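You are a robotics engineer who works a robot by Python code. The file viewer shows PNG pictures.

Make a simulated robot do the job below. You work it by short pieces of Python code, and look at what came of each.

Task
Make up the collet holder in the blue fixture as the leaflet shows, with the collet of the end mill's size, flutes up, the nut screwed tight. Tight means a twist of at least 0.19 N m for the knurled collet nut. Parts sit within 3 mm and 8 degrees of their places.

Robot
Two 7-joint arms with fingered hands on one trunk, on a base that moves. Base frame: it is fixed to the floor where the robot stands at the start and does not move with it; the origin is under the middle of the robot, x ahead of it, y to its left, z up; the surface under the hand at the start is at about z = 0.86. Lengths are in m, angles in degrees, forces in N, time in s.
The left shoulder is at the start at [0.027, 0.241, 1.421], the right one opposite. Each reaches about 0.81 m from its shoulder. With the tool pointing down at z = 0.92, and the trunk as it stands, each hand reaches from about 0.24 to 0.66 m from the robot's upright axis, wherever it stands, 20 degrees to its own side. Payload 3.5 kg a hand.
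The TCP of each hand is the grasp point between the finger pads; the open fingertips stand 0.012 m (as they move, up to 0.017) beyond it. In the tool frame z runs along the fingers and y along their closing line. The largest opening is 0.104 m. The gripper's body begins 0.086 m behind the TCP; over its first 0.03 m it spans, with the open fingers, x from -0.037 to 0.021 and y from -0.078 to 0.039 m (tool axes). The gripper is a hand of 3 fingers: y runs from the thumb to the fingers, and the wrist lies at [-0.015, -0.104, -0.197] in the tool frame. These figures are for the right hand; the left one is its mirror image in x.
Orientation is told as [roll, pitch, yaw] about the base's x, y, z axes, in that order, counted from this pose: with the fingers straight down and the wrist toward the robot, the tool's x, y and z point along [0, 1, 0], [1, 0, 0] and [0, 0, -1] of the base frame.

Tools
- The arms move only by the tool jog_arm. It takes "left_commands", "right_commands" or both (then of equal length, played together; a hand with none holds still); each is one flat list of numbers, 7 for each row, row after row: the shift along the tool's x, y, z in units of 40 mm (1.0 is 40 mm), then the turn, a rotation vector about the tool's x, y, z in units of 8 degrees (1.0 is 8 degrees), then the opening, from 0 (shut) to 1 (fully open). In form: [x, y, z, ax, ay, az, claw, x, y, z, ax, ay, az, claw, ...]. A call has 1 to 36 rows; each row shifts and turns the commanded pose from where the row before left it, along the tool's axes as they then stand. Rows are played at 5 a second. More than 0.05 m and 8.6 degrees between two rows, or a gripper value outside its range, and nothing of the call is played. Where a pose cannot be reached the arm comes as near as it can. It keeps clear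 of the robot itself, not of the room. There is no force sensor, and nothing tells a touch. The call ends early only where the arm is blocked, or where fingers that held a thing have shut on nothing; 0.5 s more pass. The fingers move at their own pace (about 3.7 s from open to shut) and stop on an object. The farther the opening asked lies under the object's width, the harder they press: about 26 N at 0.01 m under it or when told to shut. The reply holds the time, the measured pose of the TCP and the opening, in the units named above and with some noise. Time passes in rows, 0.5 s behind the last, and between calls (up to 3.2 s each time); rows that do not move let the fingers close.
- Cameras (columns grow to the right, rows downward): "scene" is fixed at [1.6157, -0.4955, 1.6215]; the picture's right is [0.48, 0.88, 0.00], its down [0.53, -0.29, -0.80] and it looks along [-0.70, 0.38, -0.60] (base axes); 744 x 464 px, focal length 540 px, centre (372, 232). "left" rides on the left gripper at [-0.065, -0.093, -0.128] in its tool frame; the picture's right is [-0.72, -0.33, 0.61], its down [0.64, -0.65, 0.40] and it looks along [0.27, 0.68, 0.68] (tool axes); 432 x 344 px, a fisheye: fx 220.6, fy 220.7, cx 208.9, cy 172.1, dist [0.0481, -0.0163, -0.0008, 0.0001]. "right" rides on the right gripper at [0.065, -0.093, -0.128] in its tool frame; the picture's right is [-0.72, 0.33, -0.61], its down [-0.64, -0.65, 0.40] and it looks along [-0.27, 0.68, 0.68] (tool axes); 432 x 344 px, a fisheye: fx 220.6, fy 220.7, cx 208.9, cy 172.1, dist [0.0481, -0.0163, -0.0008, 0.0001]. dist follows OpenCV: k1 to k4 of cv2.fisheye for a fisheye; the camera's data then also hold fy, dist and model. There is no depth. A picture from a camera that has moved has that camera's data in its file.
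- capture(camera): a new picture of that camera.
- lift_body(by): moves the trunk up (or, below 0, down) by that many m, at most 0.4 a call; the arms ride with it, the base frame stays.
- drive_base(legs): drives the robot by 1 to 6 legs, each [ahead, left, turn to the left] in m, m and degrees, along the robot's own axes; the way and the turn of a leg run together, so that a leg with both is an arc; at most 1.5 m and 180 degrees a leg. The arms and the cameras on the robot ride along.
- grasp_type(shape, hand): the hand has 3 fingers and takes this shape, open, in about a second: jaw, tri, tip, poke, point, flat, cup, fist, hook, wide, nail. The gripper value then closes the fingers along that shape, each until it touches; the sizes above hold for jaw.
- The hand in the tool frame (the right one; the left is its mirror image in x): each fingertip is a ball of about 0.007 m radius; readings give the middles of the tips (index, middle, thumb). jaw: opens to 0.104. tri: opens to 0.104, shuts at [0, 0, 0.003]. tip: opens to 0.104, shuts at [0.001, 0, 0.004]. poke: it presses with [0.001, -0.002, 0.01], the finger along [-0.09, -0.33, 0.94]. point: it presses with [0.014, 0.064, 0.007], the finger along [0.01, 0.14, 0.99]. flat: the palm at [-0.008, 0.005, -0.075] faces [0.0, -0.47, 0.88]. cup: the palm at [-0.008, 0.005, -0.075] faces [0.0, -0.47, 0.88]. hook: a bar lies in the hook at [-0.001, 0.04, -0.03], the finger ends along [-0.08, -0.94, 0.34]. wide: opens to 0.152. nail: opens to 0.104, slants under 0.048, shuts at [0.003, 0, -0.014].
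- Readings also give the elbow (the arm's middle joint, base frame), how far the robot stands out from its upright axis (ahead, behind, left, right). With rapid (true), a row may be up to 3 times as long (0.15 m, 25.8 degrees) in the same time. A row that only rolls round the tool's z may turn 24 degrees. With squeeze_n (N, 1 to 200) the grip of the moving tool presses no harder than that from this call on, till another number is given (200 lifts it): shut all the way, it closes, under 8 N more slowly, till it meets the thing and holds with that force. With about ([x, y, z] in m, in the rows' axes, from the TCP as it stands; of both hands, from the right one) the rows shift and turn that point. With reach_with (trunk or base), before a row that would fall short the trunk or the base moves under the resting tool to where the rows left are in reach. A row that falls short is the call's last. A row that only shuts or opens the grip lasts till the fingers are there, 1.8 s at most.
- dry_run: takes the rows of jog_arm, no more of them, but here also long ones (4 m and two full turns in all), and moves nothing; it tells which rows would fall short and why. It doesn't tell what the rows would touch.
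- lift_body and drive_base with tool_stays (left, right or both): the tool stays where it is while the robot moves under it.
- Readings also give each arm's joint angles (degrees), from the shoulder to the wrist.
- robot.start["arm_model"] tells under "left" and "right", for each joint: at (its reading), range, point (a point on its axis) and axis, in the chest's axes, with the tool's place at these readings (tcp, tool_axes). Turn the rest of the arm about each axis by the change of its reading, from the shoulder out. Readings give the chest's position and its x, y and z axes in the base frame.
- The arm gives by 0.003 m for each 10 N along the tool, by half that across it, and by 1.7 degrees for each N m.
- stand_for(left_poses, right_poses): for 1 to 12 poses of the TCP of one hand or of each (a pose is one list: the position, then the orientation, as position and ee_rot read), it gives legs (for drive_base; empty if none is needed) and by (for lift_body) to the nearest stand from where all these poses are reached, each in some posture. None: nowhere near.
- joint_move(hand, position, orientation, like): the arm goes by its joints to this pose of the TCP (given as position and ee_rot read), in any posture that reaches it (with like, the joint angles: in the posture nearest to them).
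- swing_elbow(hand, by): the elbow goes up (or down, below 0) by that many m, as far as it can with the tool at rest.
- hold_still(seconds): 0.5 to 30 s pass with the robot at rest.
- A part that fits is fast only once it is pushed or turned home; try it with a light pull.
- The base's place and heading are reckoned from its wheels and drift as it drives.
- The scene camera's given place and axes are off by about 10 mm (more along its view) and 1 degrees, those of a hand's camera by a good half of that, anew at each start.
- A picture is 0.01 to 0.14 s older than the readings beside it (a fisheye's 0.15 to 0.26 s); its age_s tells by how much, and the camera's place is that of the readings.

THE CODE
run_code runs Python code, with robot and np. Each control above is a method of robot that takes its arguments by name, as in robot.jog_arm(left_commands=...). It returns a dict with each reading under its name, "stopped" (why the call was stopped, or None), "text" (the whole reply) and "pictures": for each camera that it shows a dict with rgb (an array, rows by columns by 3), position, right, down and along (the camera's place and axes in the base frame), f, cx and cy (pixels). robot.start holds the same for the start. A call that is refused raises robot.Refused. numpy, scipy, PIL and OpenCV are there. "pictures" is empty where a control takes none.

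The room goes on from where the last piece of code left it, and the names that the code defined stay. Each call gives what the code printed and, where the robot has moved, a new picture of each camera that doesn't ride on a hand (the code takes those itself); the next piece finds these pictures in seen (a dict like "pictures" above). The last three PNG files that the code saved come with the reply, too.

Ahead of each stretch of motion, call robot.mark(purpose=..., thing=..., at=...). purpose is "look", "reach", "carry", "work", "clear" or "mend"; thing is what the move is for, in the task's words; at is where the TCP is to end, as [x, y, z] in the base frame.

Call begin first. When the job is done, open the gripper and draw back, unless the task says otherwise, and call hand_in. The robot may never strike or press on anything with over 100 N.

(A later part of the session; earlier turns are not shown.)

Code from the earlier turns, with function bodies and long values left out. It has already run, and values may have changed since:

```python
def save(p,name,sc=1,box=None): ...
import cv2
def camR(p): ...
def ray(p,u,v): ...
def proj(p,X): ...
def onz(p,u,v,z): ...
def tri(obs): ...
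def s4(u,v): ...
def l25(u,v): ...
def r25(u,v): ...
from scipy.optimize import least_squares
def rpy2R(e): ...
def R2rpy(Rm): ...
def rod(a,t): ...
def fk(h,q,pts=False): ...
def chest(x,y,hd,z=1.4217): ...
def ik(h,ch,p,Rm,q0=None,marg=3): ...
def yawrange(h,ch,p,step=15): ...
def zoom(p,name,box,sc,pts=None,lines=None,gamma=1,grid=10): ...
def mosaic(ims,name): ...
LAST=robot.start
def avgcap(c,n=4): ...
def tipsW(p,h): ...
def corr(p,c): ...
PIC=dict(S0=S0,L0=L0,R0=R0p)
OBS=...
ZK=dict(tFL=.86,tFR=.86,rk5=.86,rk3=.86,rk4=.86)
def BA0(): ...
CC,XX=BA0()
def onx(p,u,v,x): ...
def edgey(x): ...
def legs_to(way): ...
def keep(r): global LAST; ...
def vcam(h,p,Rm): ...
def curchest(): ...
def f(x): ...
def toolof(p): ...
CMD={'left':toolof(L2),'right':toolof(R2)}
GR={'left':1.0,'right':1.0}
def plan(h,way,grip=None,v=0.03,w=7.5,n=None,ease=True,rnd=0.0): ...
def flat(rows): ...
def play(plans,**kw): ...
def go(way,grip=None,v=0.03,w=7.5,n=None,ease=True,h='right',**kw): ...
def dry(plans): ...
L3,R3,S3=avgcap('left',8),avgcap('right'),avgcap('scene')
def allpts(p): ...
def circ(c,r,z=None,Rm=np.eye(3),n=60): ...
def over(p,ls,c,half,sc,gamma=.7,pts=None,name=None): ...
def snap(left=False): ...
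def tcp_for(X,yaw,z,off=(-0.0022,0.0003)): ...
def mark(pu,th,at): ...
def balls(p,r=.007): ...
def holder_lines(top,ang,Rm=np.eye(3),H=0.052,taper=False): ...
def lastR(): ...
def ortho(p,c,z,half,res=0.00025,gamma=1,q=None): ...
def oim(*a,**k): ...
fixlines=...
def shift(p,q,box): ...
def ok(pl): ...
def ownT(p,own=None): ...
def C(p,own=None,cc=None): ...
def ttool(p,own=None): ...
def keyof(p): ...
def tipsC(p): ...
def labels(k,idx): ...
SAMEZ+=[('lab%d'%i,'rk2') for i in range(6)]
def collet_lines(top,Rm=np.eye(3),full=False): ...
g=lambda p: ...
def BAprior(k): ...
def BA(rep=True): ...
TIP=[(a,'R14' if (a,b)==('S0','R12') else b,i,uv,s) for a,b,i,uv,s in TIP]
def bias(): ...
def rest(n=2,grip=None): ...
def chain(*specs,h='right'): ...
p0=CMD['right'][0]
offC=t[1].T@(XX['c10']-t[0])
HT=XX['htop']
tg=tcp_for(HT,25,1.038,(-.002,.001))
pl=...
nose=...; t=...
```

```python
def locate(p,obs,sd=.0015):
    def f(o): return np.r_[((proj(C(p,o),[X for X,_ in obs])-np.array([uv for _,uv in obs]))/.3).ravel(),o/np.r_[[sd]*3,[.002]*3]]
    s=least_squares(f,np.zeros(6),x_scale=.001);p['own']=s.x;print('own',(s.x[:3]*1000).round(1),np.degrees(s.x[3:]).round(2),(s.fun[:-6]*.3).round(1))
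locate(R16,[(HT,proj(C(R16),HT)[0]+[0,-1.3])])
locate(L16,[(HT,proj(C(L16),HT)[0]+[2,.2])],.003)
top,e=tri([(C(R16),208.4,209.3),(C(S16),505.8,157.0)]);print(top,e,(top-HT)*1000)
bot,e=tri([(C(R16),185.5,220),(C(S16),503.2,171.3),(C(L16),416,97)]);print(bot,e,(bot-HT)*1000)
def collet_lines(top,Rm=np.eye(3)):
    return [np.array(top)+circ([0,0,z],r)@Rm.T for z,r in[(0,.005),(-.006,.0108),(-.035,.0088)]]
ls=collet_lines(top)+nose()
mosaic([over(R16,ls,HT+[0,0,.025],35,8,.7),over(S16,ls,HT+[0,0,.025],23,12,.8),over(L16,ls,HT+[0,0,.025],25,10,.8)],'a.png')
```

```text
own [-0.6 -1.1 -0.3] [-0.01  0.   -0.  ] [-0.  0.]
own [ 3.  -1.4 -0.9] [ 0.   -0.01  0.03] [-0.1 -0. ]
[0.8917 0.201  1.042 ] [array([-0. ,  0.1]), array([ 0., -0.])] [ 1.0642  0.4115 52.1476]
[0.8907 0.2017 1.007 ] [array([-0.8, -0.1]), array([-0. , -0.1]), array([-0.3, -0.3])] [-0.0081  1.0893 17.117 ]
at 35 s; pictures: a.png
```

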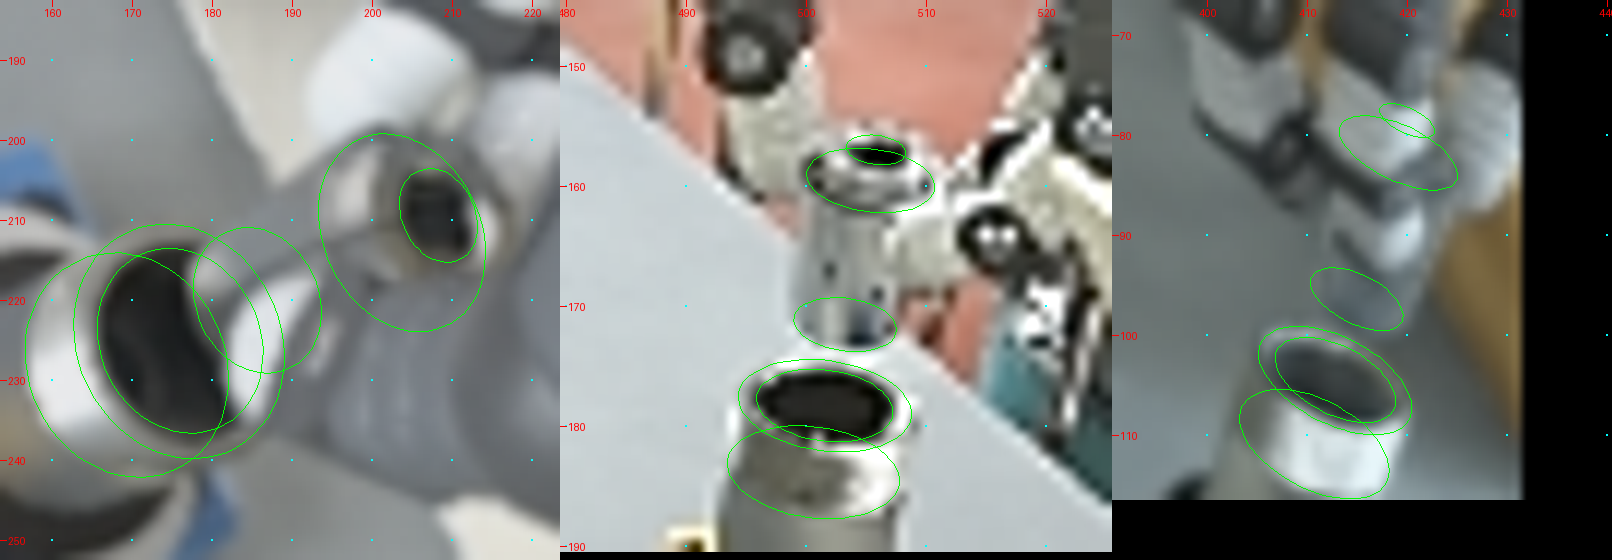

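```python
p0=CMD['right'][0]
play(chain(dict(way=[(p0+[-.0005,-.0006,-.012],[0,0,25]),(p0+[-.0005,-.0006,-.0375],[0,0,25])],v=.008),rest(1)))
snap(True)
mosaic([over(R17,nose(),HT+[0,0,.01],35,8,.7),over(S17,nose(),HT+[0,0,.01],23,12,.8),over(L17,[],HT+[0,0,.01],25,10,.8)],'a.png')
```

```text
right t 36.0 stop None cmd [0.8884 0.2014 1.0005] [ 0.  0. 25.] read [0.8883, 0.2029, 1.0044] [-0.2, 0.0, 25.0] gap 0.017 q [-14.5, 61.6, -9.8, 113.3, 64.3, -42.8, -18.0]
snap 17 tool [0.8902 0.203  1.0037] [-0.11 -0.14 25.03] -cmd mm [1.7 1.6 3.2] tips [[0.006, 0.0151, 0.0037], [-0.0104, 0.0162, 0.0028], [-0.0004, -0.016, 0.0024]]
at 36 s; pictures: scene, a.png
```

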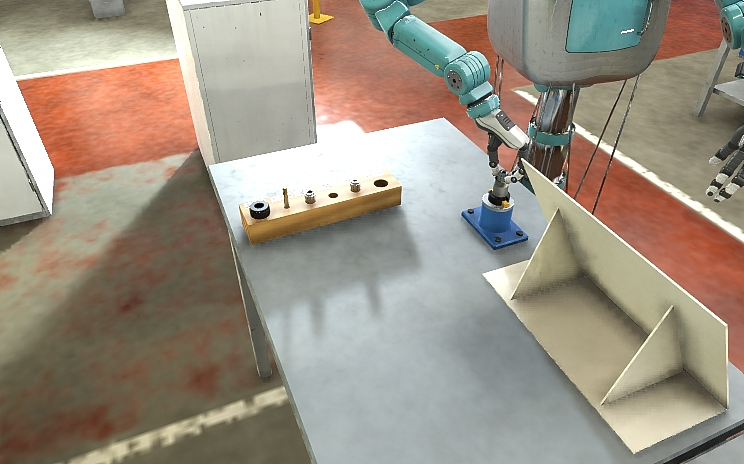

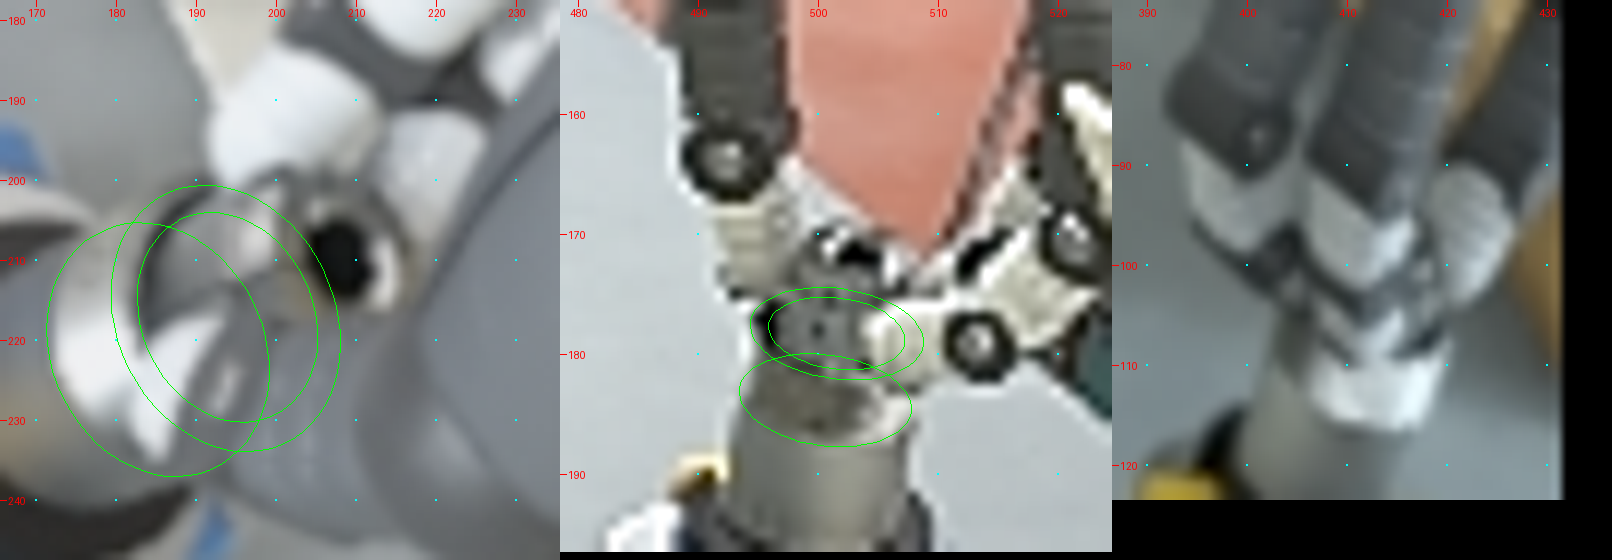

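```python
p0=CMD['right'][0]
mark('clear','collet 10',p0+[0,0,.032])
play(chain(dict(way=[(p0+[0,0,.004],[0,0,25])],grip=.3,n=2),dict(way=[(p0+[0,0,.006],[0,0,25])],n=3),dict(way=[(p0+[0,0,.032],[0,0,24])],v=.014),rest(1)))
snap(True)
mosaic([over(R18,nose(),HT+[0,0,.0],30,10,.7),over(S18,nose(),HT+[0,0,.0],20,13,.8),over(L18,[],HT+[0,0,.0],22,11,.8)],'a.png')
mosaic([zoom(L3,None,(295,40,330,105),11),zoom(L3,None,(200,105,245,170),11)],'b.png')
```

```text
right t 38.0 stop None cmd [0.8884 0.2014 1.0325] [ 0.  0. 24.] read [0.8865, 0.2011, 1.0322] [-0.2, 0.2, 24.2] gap 0.0286 q [-17.0, 65.2, -5.6, 117.7, 65.0, -44.4, -13.3]
snap 18 tool [0.8869 0.2015 1.031 ] [-0.07  0.28 24.26] -cmd mm [-1.5  0.1 -1.5] tips [[0.0057, 0.0223, 0.0046], [-0.0107, 0.023, 0.0046], [-0.0004, -0.0226, 0.0029]]
at 38 s; pictures: scene, a.png, b.png
```

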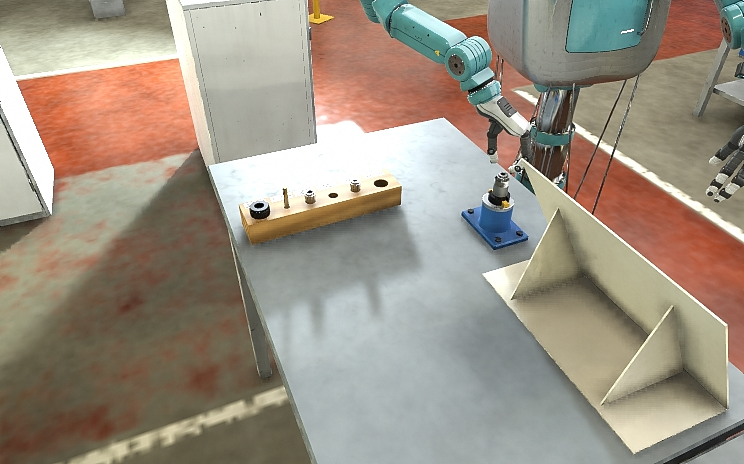

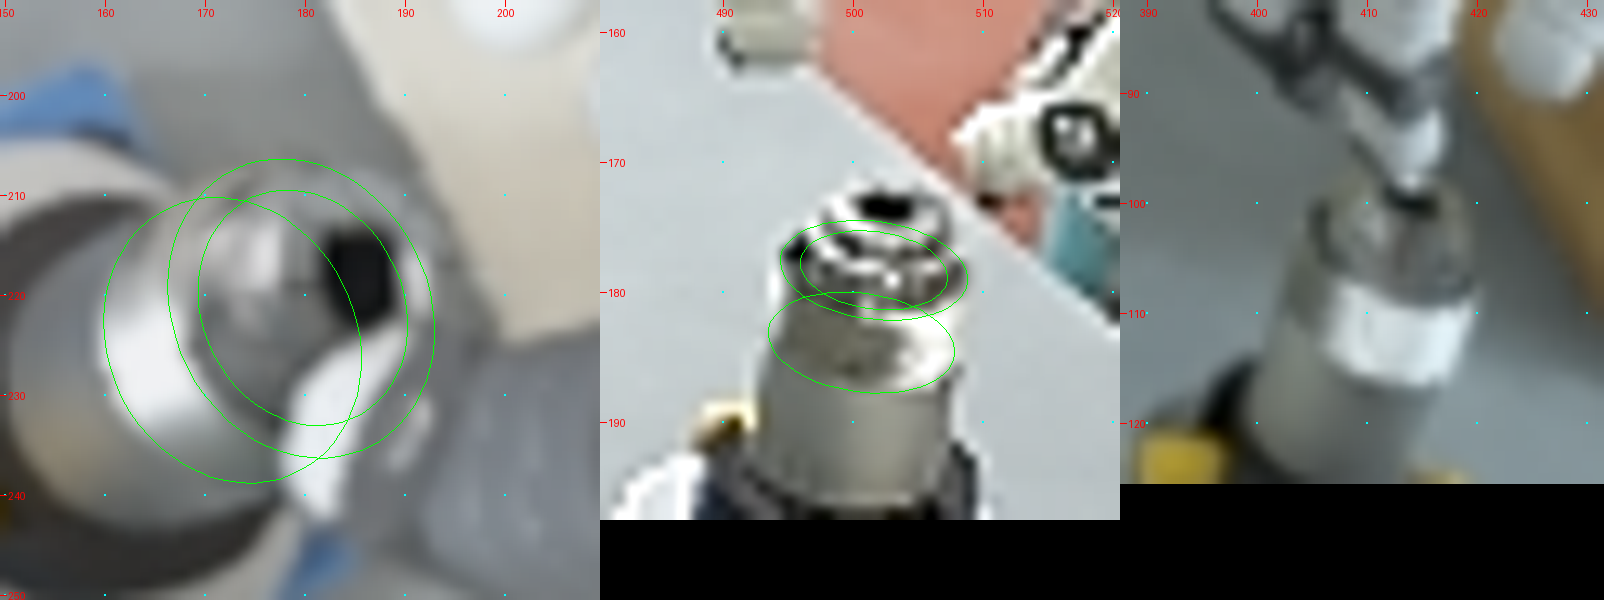

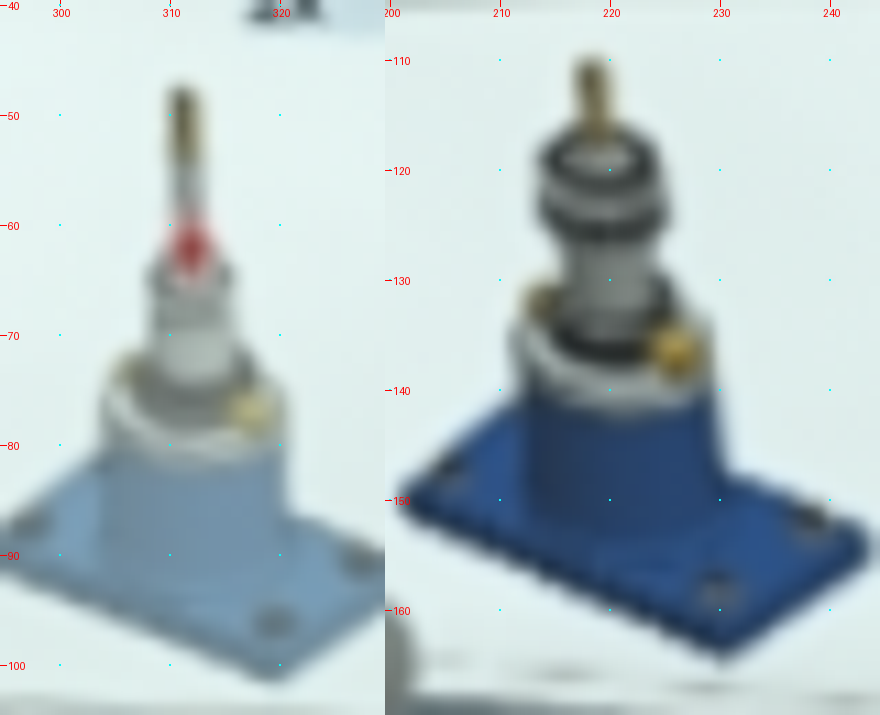

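```python
locate(L18,[(HT,proj(C(L16),HT)[0])],.003)
CT,e=tri([(C(R18),185.2,218.6),(C(S18),502.4,173.5),(C(L18),413.6,99.8)]);print(CT,e,(CT-HT)*1000)
print('mill base',onz(C(R14),246.3,275.3,.9116),onz(C(S18),286.3,206.5,.9116),XX['mill'])
for y in(-30,-45,-60): print(y,ik('right',curchest(),[.667,-.206,.955],rpy2R([0,0,y]),LAST['right_joint angles']))
for dz in(0,-.04,-.06,-.08):
    ch=curchest();ch=(ch[0]+[0,0,dz],ch[1])
    print(dz,'mill',yawrange('right',ch,[.667,-.206,.955],10),'\n nut',yawrange('right',ch,[.663,-.265,.927],10),'\n fixhi',ik('right',ch,[.89,.2,1.085],rpy2R([0,0,25]),LAST['right_joint angles']))
mosaic([over(R14,[circ(XX['mill'],.005),circ(XX['mill'],.005,.9116),circ(XX['nut'],.019),circ(XX['nut'],.021,.9116),circ(XX['nut'],.0095)],XX['mill']-[0,.01,.025],35,11,.6),over(S18,[circ(XX['mill'],.005),circ(XX['mill'],.005,.9116),circ(XX['nut'],.019),circ(XX['nut'],.021,.9116),circ(XX['nut'],.0095)],XX['mill']-[0,.03,.025],28,13,.6)],'a.png')
```

```text
own [ 2.9 -1.3 -0.8] [ 0.   -0.01  0.03] [-0.1 -0. ]
[0.8909 0.2007 1.0003] [array([ 0.5, -0.3]), array([0. , 0.6]), array([ 0.7, -0.2])] [ 0.1997  0.1637 10.3743]
mill base [ 0.6683 -0.2069  0.9116] [ 0.6671 -0.206   0.9116] [ 0.6672 -0.2063  0.9643]
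-30 (array([  7.4003,  62.2141,  -4.1602,  11.3268, 122.8018, -47.7755, -80.9981]), np.float64(8.951347811733115))
-45 (array([ -9.5197,  57.3976,  22.975 ,  32.2168,  92.4463, -39.1443, -48.1126]), np.float64(0.005020152706415624))
-60 (array([-22.0903,  60.6786,  14.6166,  46.5829,  80.7761, -27.0725,  -5.887 ]), np.float64(0.004158012285927064))
0 mill ([np.float64(-145.0), np.float64(-45.0)], np.float64(-85.0), array([ -8.,  43.,  41.,  56.,  22., -48.,  27.])) 
 nut None 
 fixhi (array([-20.6401,  70.4498,   4.1692, 122.9895,  71.2697, -48.5091, -11.0295]), np.float64(0.0002567193677314131))
-0.04 mill ([np.float64(-155.0), np.float64(-35.0)], np.float64(-85.0), array([ -8.,  41.,  48.,  65.,  20., -57.,  24.])) 
 nut None 
 fixhi (array([-21.8205,  69.7616,  13.345 , 126.491 ,  74.7273, -56.0598,  -9.9922]), np.float64(0.0004352025083020536))
-0.06 mill ([np.float64(-155.0), np.float64(-25.0)], np.float64(-85.0), array([ -8.,  41.,  51.,  68.,  19., -61.,  22.])) 
 nut ([np.float64(-105.0), np.float64(-75.0)], np.float64(-85.0), array([ 11.,  55.,  34.,  27.,  29., -40.,  12.])) 
 fixhi (array([-20.9898,  69.4061,  16.8132, 127.8253,  76.6017, -59.9606,  -9.3168]), np.float64(0.0004788478791466436))
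-0.08 mill ([np.float64(-165.0), np.float64(-25.0)], np.float64(-85.0), array([ -7.,  41.,  54.,  71.,  18., -65.,  21.])) 
 nut ([np.float64(-115.0), np.float64(-65.0)], np.float64(-85.0), array([  6.,  55.,  38.,  36.,  28., -46.,  15.])) 
 fixhi (array([-19.5257,  69.3978,  19.6154, 128.8699,  78.6448, -63.5874,  -8.4416]), np.float64(0.0005088082749372231))
at 38 s; pictures: a.png
```

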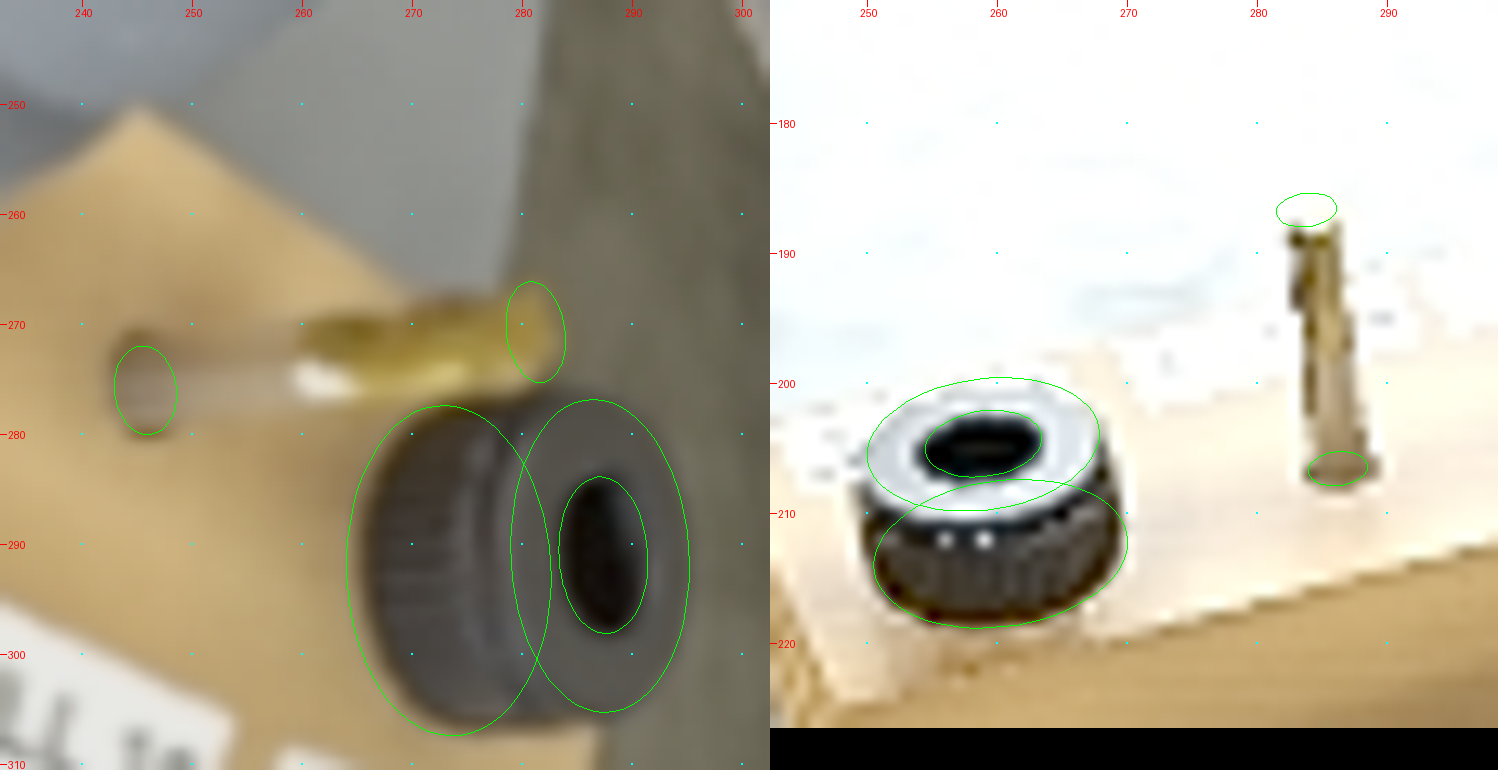

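```python
ML=np.array([0.6675,-0.2065,0.9635])
tg=tcp_for(ML,-50,0.985,(-.0022,-.0015))
mark('reach','end mill',tg-[0,0,.03])
r=keep(robot.lift_body(by=-0.09,tool_stays='both'));print(r['text'])
old=dict(CMD)
snap(True)
print(toolof(L19)[0],toolof(L18)[0])
```

```text
time_s: 39.9
left_position: [1.1632, 0.4563, 1.0771]
left_ee_rot: [-21.0, 0.9, -54.0]
left_finger_gap: 0.1037
left_shape: jaw
left_fingertips: [[-0.0054, 0.0578, 0.003], [0.0114, 0.0588, 0.0034], [-0.0003, -0.0587, 0.0018]]
left_joint angles: [58.0, 3.3, -35.7, 66.3, 55.0, -76.5, 0.9]
left_elbow: [0.973, 0.7723, 1.1798]
right_position: [0.8864, 0.2014, 1.0326]
right_ee_rot: [-0.2, 0.2, 24.2]
right_finger_gap: 0.0287
right_shape: jaw
right_fingertips: [[0.0057, 0.0223, 0.0046], [-0.0107, 0.023, 0.0046], [-0.0004, -0.0226, 0.0029]]
right_joint angles: [-29.3, 71.5, 19.2, 129.2, 73.2, -52.6, -7.3]
right_elbow: [0.5261, 0.0832, 1.2464]
trunk travel left (down, up): [-0.426, 0.329]
robot x, y, heading: [0.6327, 0.6026, -13.3]
stands out: [0.631, 0.24, 0.313, 0.603]
chest position: [0.6462, 0.6, 1.334]
chest axes: [[0.9736, -0.2231, -0.0483], [0.2234, 0.9747, 0.0], [0.0471, -0.0108, 0.9988]]
snap 19 tool [0.8868 0.2019 1.0315] [-0.03  0.27 24.26] -cmd mm [-1.6  0.5 -1. ] tips [[0.0057, 0.0223, 0.0046], [-0.0107, 0.023, 0.0046], [-0.0004, -0.0226, 0.0029]]
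[1.1627 0.4589 1.0776] [1.1627 0.4578 1.0769]
at 40 s; pictures: scene
```

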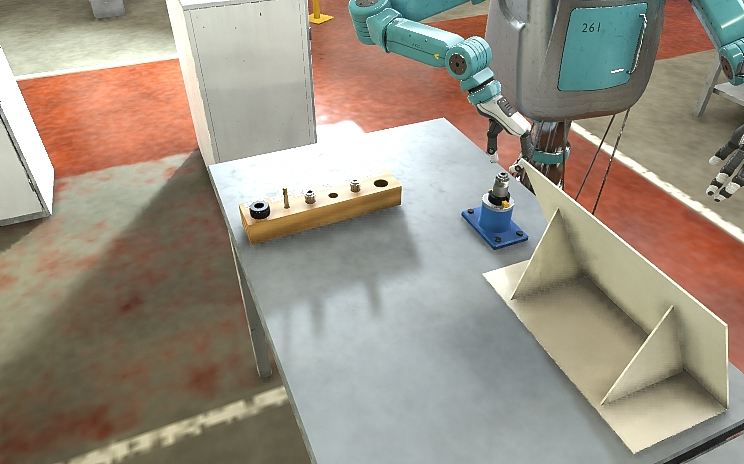

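```python
pl=chain(dict(way=[(tg+[.025,.045,.022],[0,0,-43]),(tg,[0,0,-50])],grip=.27,v=.042),rest(2))
if ok(pl):
    play(pl);snap()
    def mill_lines(top,d=np.array([0,0,1.]),L=.052):
        return [circ(top-d*z,.005) for z in(0,.03,L)]
    nutl=[circ(XX['nut'],.019),circ(XX['nut'],.021,.9116),circ(XX['nut'],.0095)]
    ls=mill_lines(ML)+nutl+collet_lines(XX['c12'])[:2]
    mosaic([over(R20,ls+balls(R20),ML-[0,0,.02],55,8,.7,list(XX.values())),over(S20,ls+balls(S20),ML,32,11,.8)],'a.png')
```

```text
right t 43.1 stop None cmd [ 0.6701 -0.2062  0.985 ] [  0.   0. -50.] read [0.67, -0.2054, 0.9846] [0.1, 0.1, -50.0] gap 0.0269 q [-33.8, 56.0, 54.1, 66.1, 69.5, -53.3, -14.4]
snap 20 tool [ 0.6719 -0.2063  0.9855] [  0.19   0.01 -50.01] -cmd mm [ 1.7 -0.1  0.5] tips [[0.0062, 0.0211, 0.0036], [-0.0109, 0.0212, 0.0039], [-0.0002, -0.0217, 0.0029]]
at 43 s; pictures: scene, a.png
```

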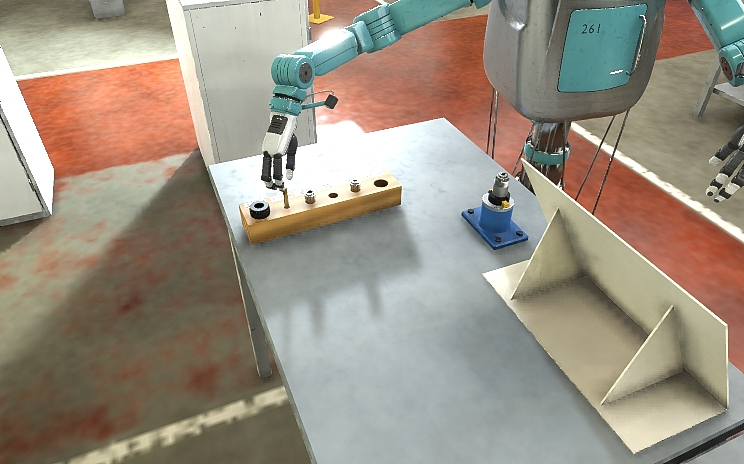

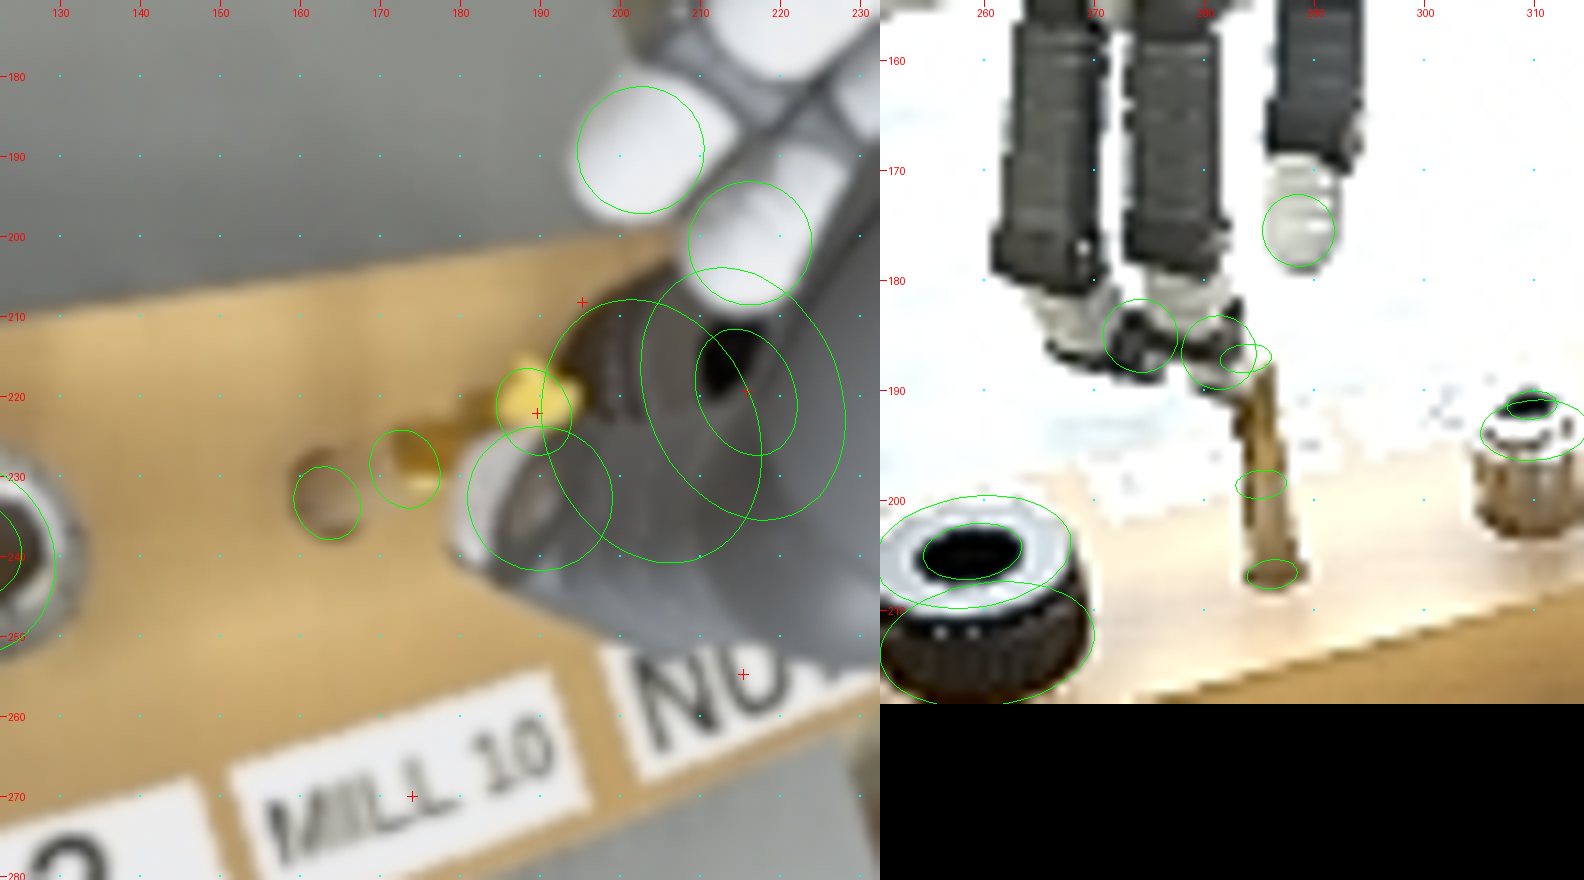

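```python
OBS['R20']={};labels('R20',[3,4]);o=OBS.pop('R20')
locate(R20,[(ML,(189.9,220.2)),(np.r_[ML[:2],.9116],(163.6,232.5)),(XX['lab4'],o['lab4']),(XX['lab3'],o['lab3'])])
print(bias(),onz(C(R20),189.9,220.2,ML[2]))
M2=onz(C(R20),189.9,220.2,ML[2])
tg=tcp_for(M2,-50,0.9545,(-.0022,.0005))
play(chain(dict(way=[(tg-bias(),[0,0,-50])],grip=.22,v=.014),rest(1),rest(1,0.)),squeeze_n=10)
snap()
mosaic([over(R21,ls+balls(R21),ML-[0,0,.02],40,10,.7),over(S21,ls+balls(S21),ML,32,11,.8)],'a.png')
```

```text
R20 {'lab3': ([0.6304, -0.1497], 1027), 'lab4': ([0.6272, -0.2049], 1023)}
own [-0.9  0.4 -1.2] [-0.01 -0.08 -0.08] [ 0.1  0.4  0.4 -0.1 -0.2 -0.1 -0.3 -0.2]
[ 0.0008  0.0003 -0.0007] [ 0.6679 -0.2065  0.9635]
right t 46.2 stop None cmd [ 0.6684 -0.205   0.9552] [  0.   0. -50.] read [0.6674, -0.2044, 0.9562] [0.0, 0.1, -50.0] gap 0.001 q [-31.3, 55.2, 49.1, 62.1, 71.2, -48.9, -17.5]
snap 21 tool [ 0.6681 -0.2052  0.9553] [  0.15  -0.04 -50.04] -cmd mm [-0.3 -0.2  0.1] tips [[0.0052, 0.0051, 0.0037], [-0.0115, 0.0055, 0.004], [0.0, -0.0101, 0.0031]]
at 46 s; pictures: scene, a.png
```

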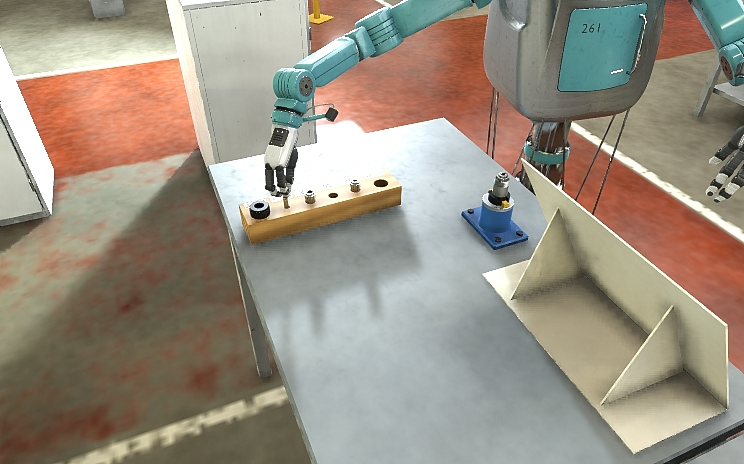

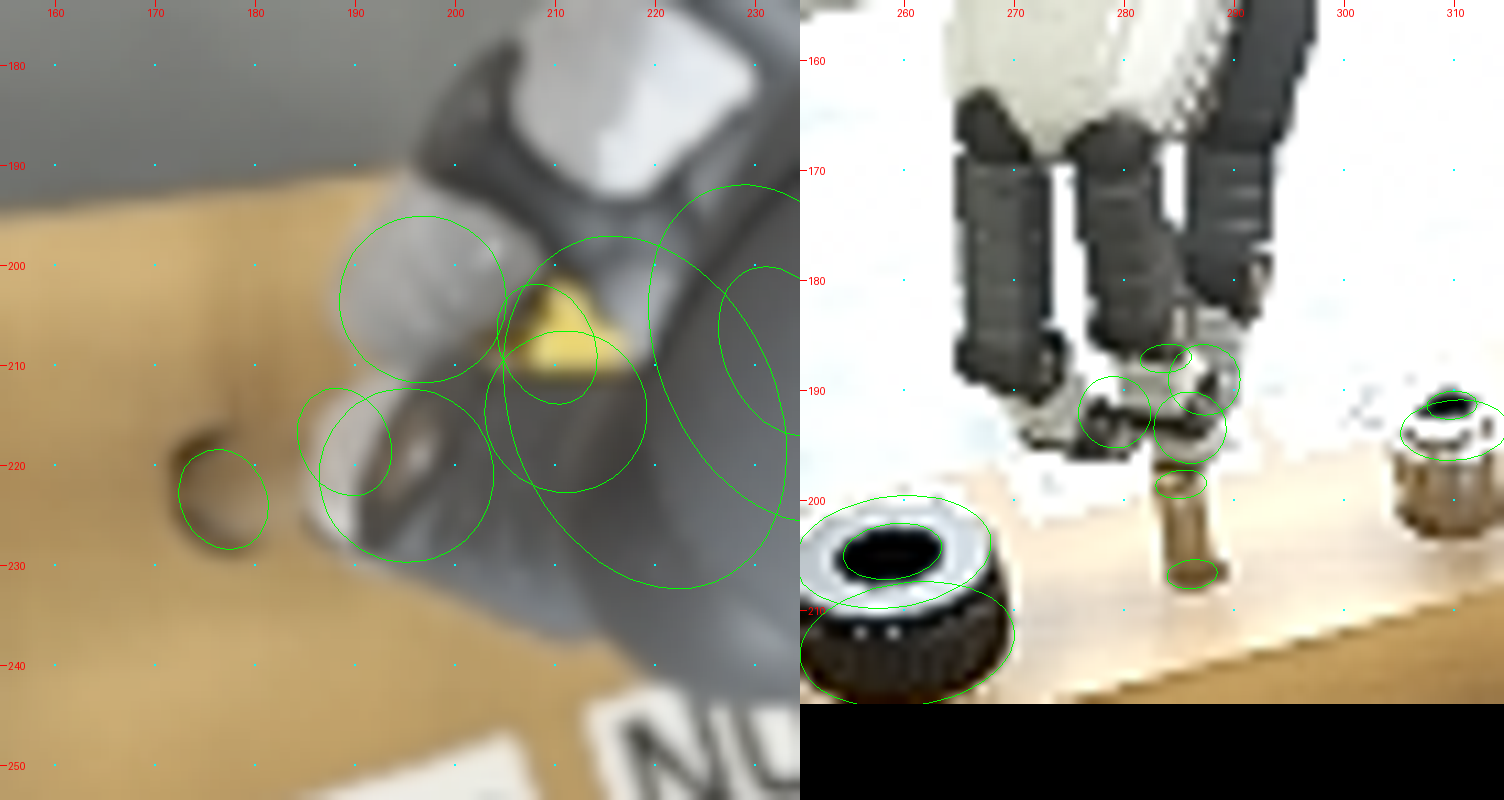

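```python
def intool(p,X): t=ttool(p);return t[1].T@(X-t[0])
print(intool(R21,onz(C(R21),211.5,207.5,ML[2])))
p0=CMD['right'][0]
mark('carry','end mill',[CT[0],CT[1],1.025])
play(chain(dict(way=[(p0+[0,0,.012],[0,0,-50])],v=.005)))
snap()
mosaic([over(R22,balls(R22),ML-[0,0,.01],40,10,.7),over(S22,[],ML,32,11,.8)],'a.png')
```

```text
[-0.003   0.0023 -0.0082]
right t 47.3 stop None cmd [ 0.6684 -0.205   0.9672] [  0.   0. -50.] read [0.6673, -0.2053, 0.9676] [0.0, 0.1, -50.0] gap 0.0 q [-32.8, 55.5, 51.0, 63.8, 70.9, -50.3, -16.3]
snap 22 tool [ 0.6675 -0.2051  0.9672] [  0.1    0.08 -49.95] -cmd mm [-1.  -0.1 -0. ] tips [[0.0062, 0.0042, 0.0045], [-0.0111, 0.0073, 0.0045], [-0.0002, -0.0089, 0.0021]]
at 47 s; pictures: scene, a.png
```

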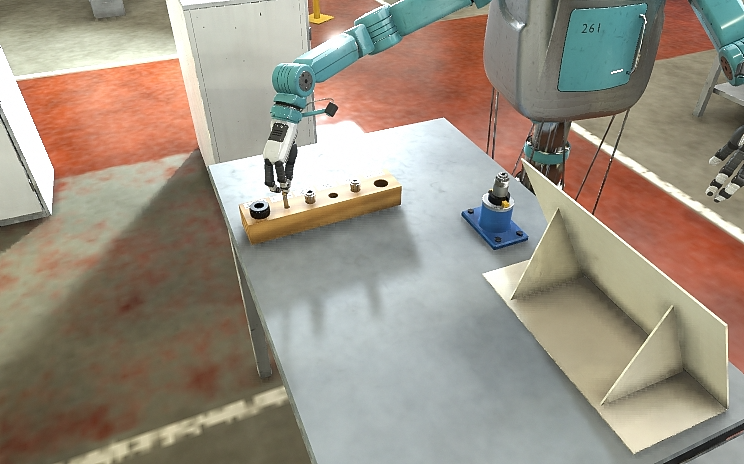

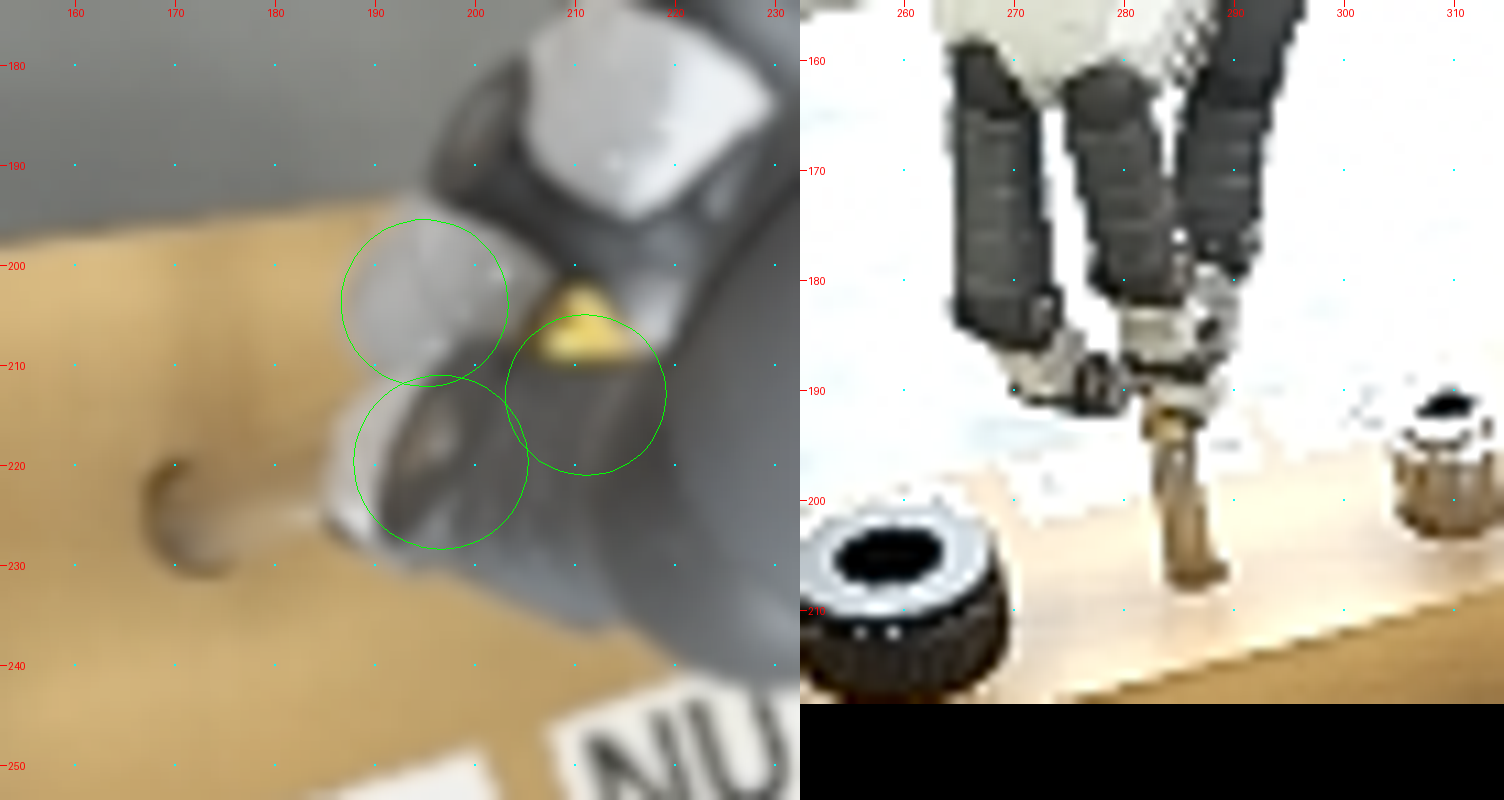

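```python
p0=CMD['right'][0]
tg=tcp_for(CT,22,1.083,(-.003,.002))
pl=chain(dict(way=[(p0+[0,0,.03],[0,0,-50])],v=.011),dict(way=[(p0+[.012,.02,.06],[0,0,-47]),(tg+[-.03,-.055,.002],[0,0,14]),(tg,[0,0,22])],v=.035),rest(2))
if ok(pl):
    play(pl);snap(True)
    t=ttool(R23);top=t[0]+t[1]@[-.003,.002,-.0082];print(top)
    def coll(): return [circ(CT,.005)]
    ls=mill_lines(top,L=.072)+nose()+coll()
    mosaic([over(R23,ls,CT+[0,0,.035],42,9,.7),over(R23,[],CT+[0,0,.035],42,9,.7)],'b.png')
    mosaic([over(S23,ls,CT+[0,0,.035],32,13,.8),over(L23,ls,CT+[0,0,.035],36,11,.8)],'a.png')
```

```text
right t 51.6 stop None cmd [0.8879 0.2028 1.083 ] [ 0.  0. 22.] read [0.8822, 0.2031, 1.0834] [-0.1, 0.2, 22.1] gap 0.0 q [-38.8, 74.5, 37.2, 133.8, 78.8, -57.1, -1.8]
snap 23 tool [0.8832 0.2032 1.0827] [ 0.06  0.07 22.09] -cmd mm [-4.7  0.4 -0.3] tips [[0.0059, 0.001, 0.0028], [-0.0111, 0.0059, 0.0051], [-0.0006, -0.0084, 0.0018]]
[0.8862 0.2012 1.0909]
at 52 s; pictures: scene, b.png, a.png
```

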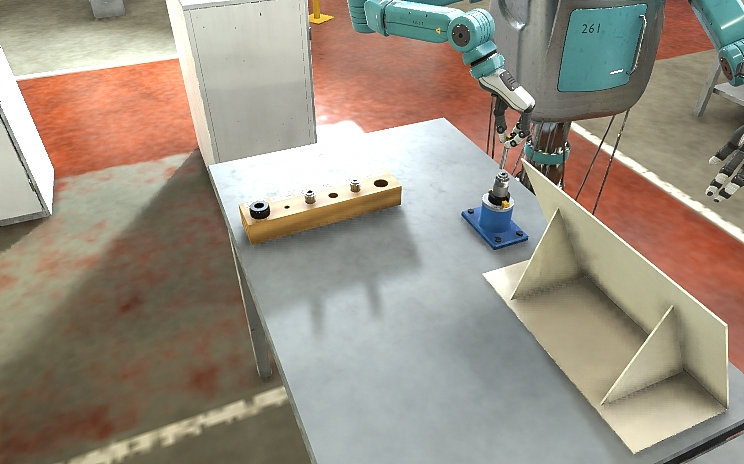

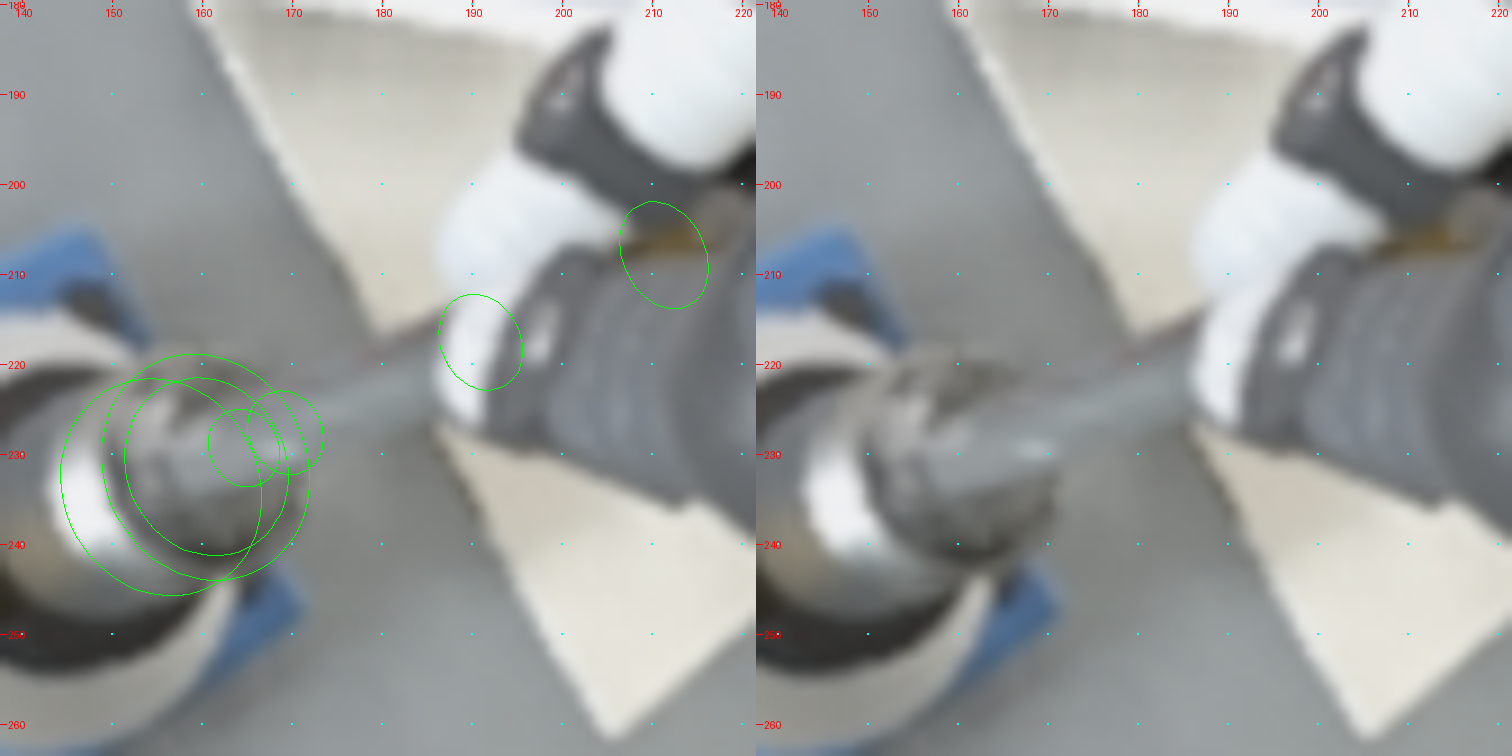

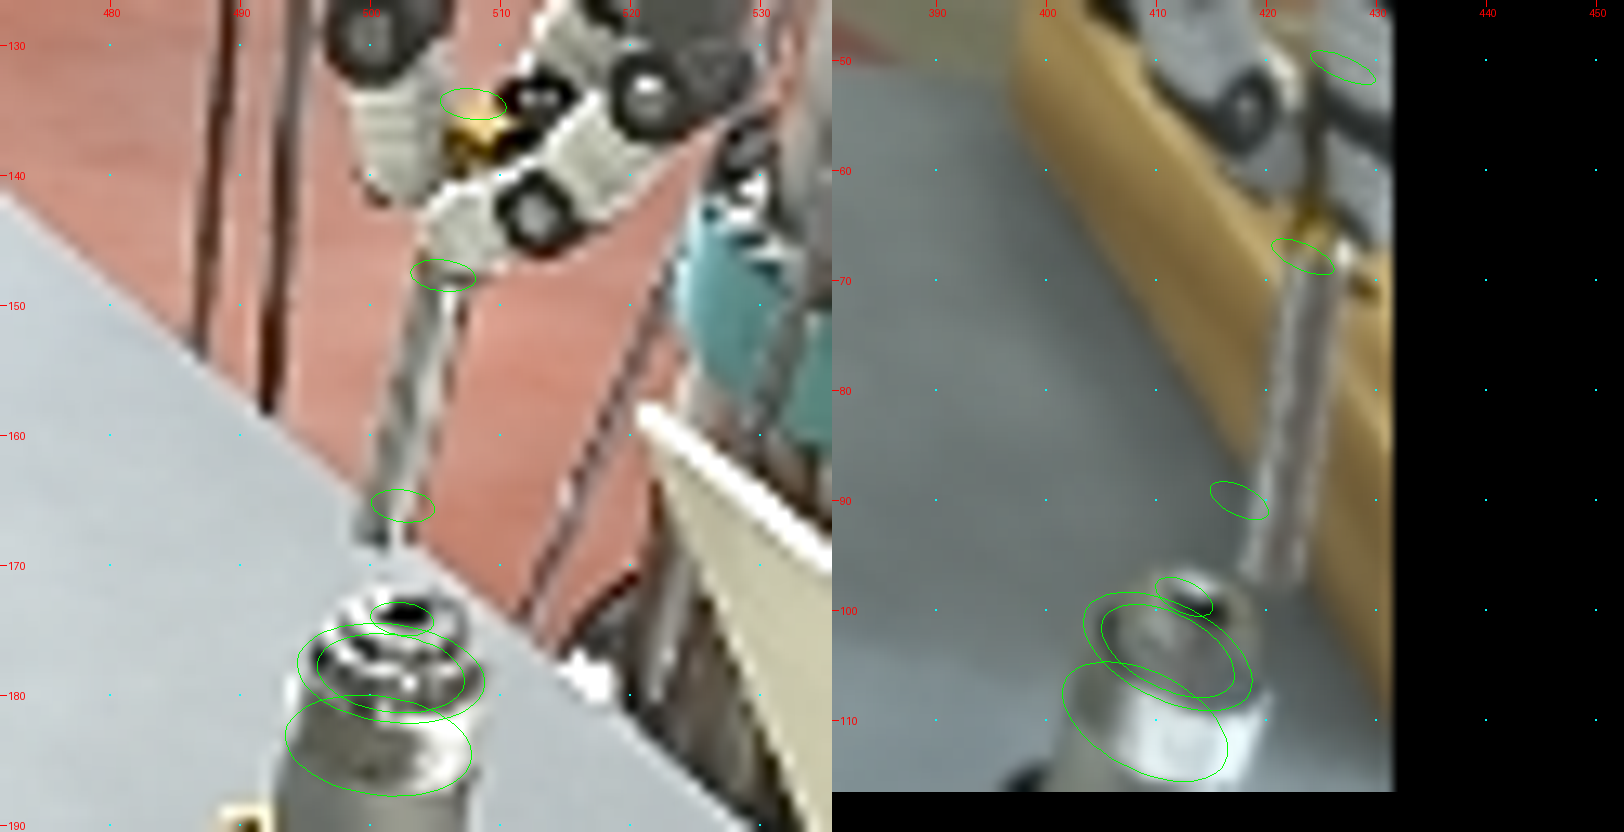

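```python
print(LAST['text'])
def alignL(p,ref=None):
    ref=ref or L18
    cc,d=shift(ref,p,(360,128,428,176));Xs=[XX[n] for n in('b2','b3','b4')];X=np.mean(Xs,0)
    locate(p,[(X,proj(C(ref),X)[0]+d)],.004)
alignL(L23)
ls=nose()+coll()+fixlines()
mosaic([over(R23,ls,HT-[0,0,.04],65,6,.7),over(L23,ls,HT-[0,0,.03],52,7,.8)],'b.png')
def diffim(p,bg,gain=2):
    q=dict(p);q['rgbf']=np.clip(np.abs(p['rgbf']-bg['rgbf']).max(2,keepdims=True).repeat(3,2)*gain,0,255);return q
mosaic([zoom(diffim(S23,S22),None,(490,130,520,180),18,grid=5),zoom(L23,None,(404,58,432,108),18,grid=5),zoom(R23,None,(150,205,190,245),16,grid=5)],'a.png')
```

```text
time_s: 51.6
left_position: [1.1624, 0.4564, 1.0772]
left_ee_rot: [-21.0, 1.0, -54.0]
left_finger_gap: 0.1037
left_shape: jaw
left_fingertips: [[-0.0054, 0.0578, 0.003], [0.0114, 0.0588, 0.0034], [-0.0003, -0.0587, 0.0018]]
left_joint angles: [58.1, 3.3, -35.7, 66.5, 55.0, -76.7, 1.0]
left_elbow: [0.978, 0.769, 1.175]
right_position: [0.8822, 0.2031, 1.0834]
right_ee_rot: [-0.1, 0.2, 22.1]
right_finger_gap: 0.0
right_shape: jaw
right_fingertips: [[0.0059, 0.001, 0.0028], [-0.0111, 0.0059, 0.0051], [-0.0006, -0.0084, 0.0018]]
right_joint angles: [-38.8, 74.5, 37.2, 133.8, 78.8, -57.1, -1.8]
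right_elbow: [0.5209, 0.0754, 1.2664]
right joints allow a turn about the tool's z of: [30.0, -200.0]
trunk travel left (down, up): [-0.426, 0.329]
robot x, y, heading: [0.6327, 0.6026, -13.3]
stands out: [0.631, 0.24, 0.313, 0.608]
chest position: [0.6474, 0.5986, 1.331]
chest axes: [[0.9735, -0.2232, -0.0493], [0.2234, 0.9747, 0.0001], [0.048, -0.0111, 0.9988]]
own [ 3.1 -1.6 -0.3] [-0.   -0.01  0.02] [-0. -0.]
at 52 s; pictures: b.png, a.png
```

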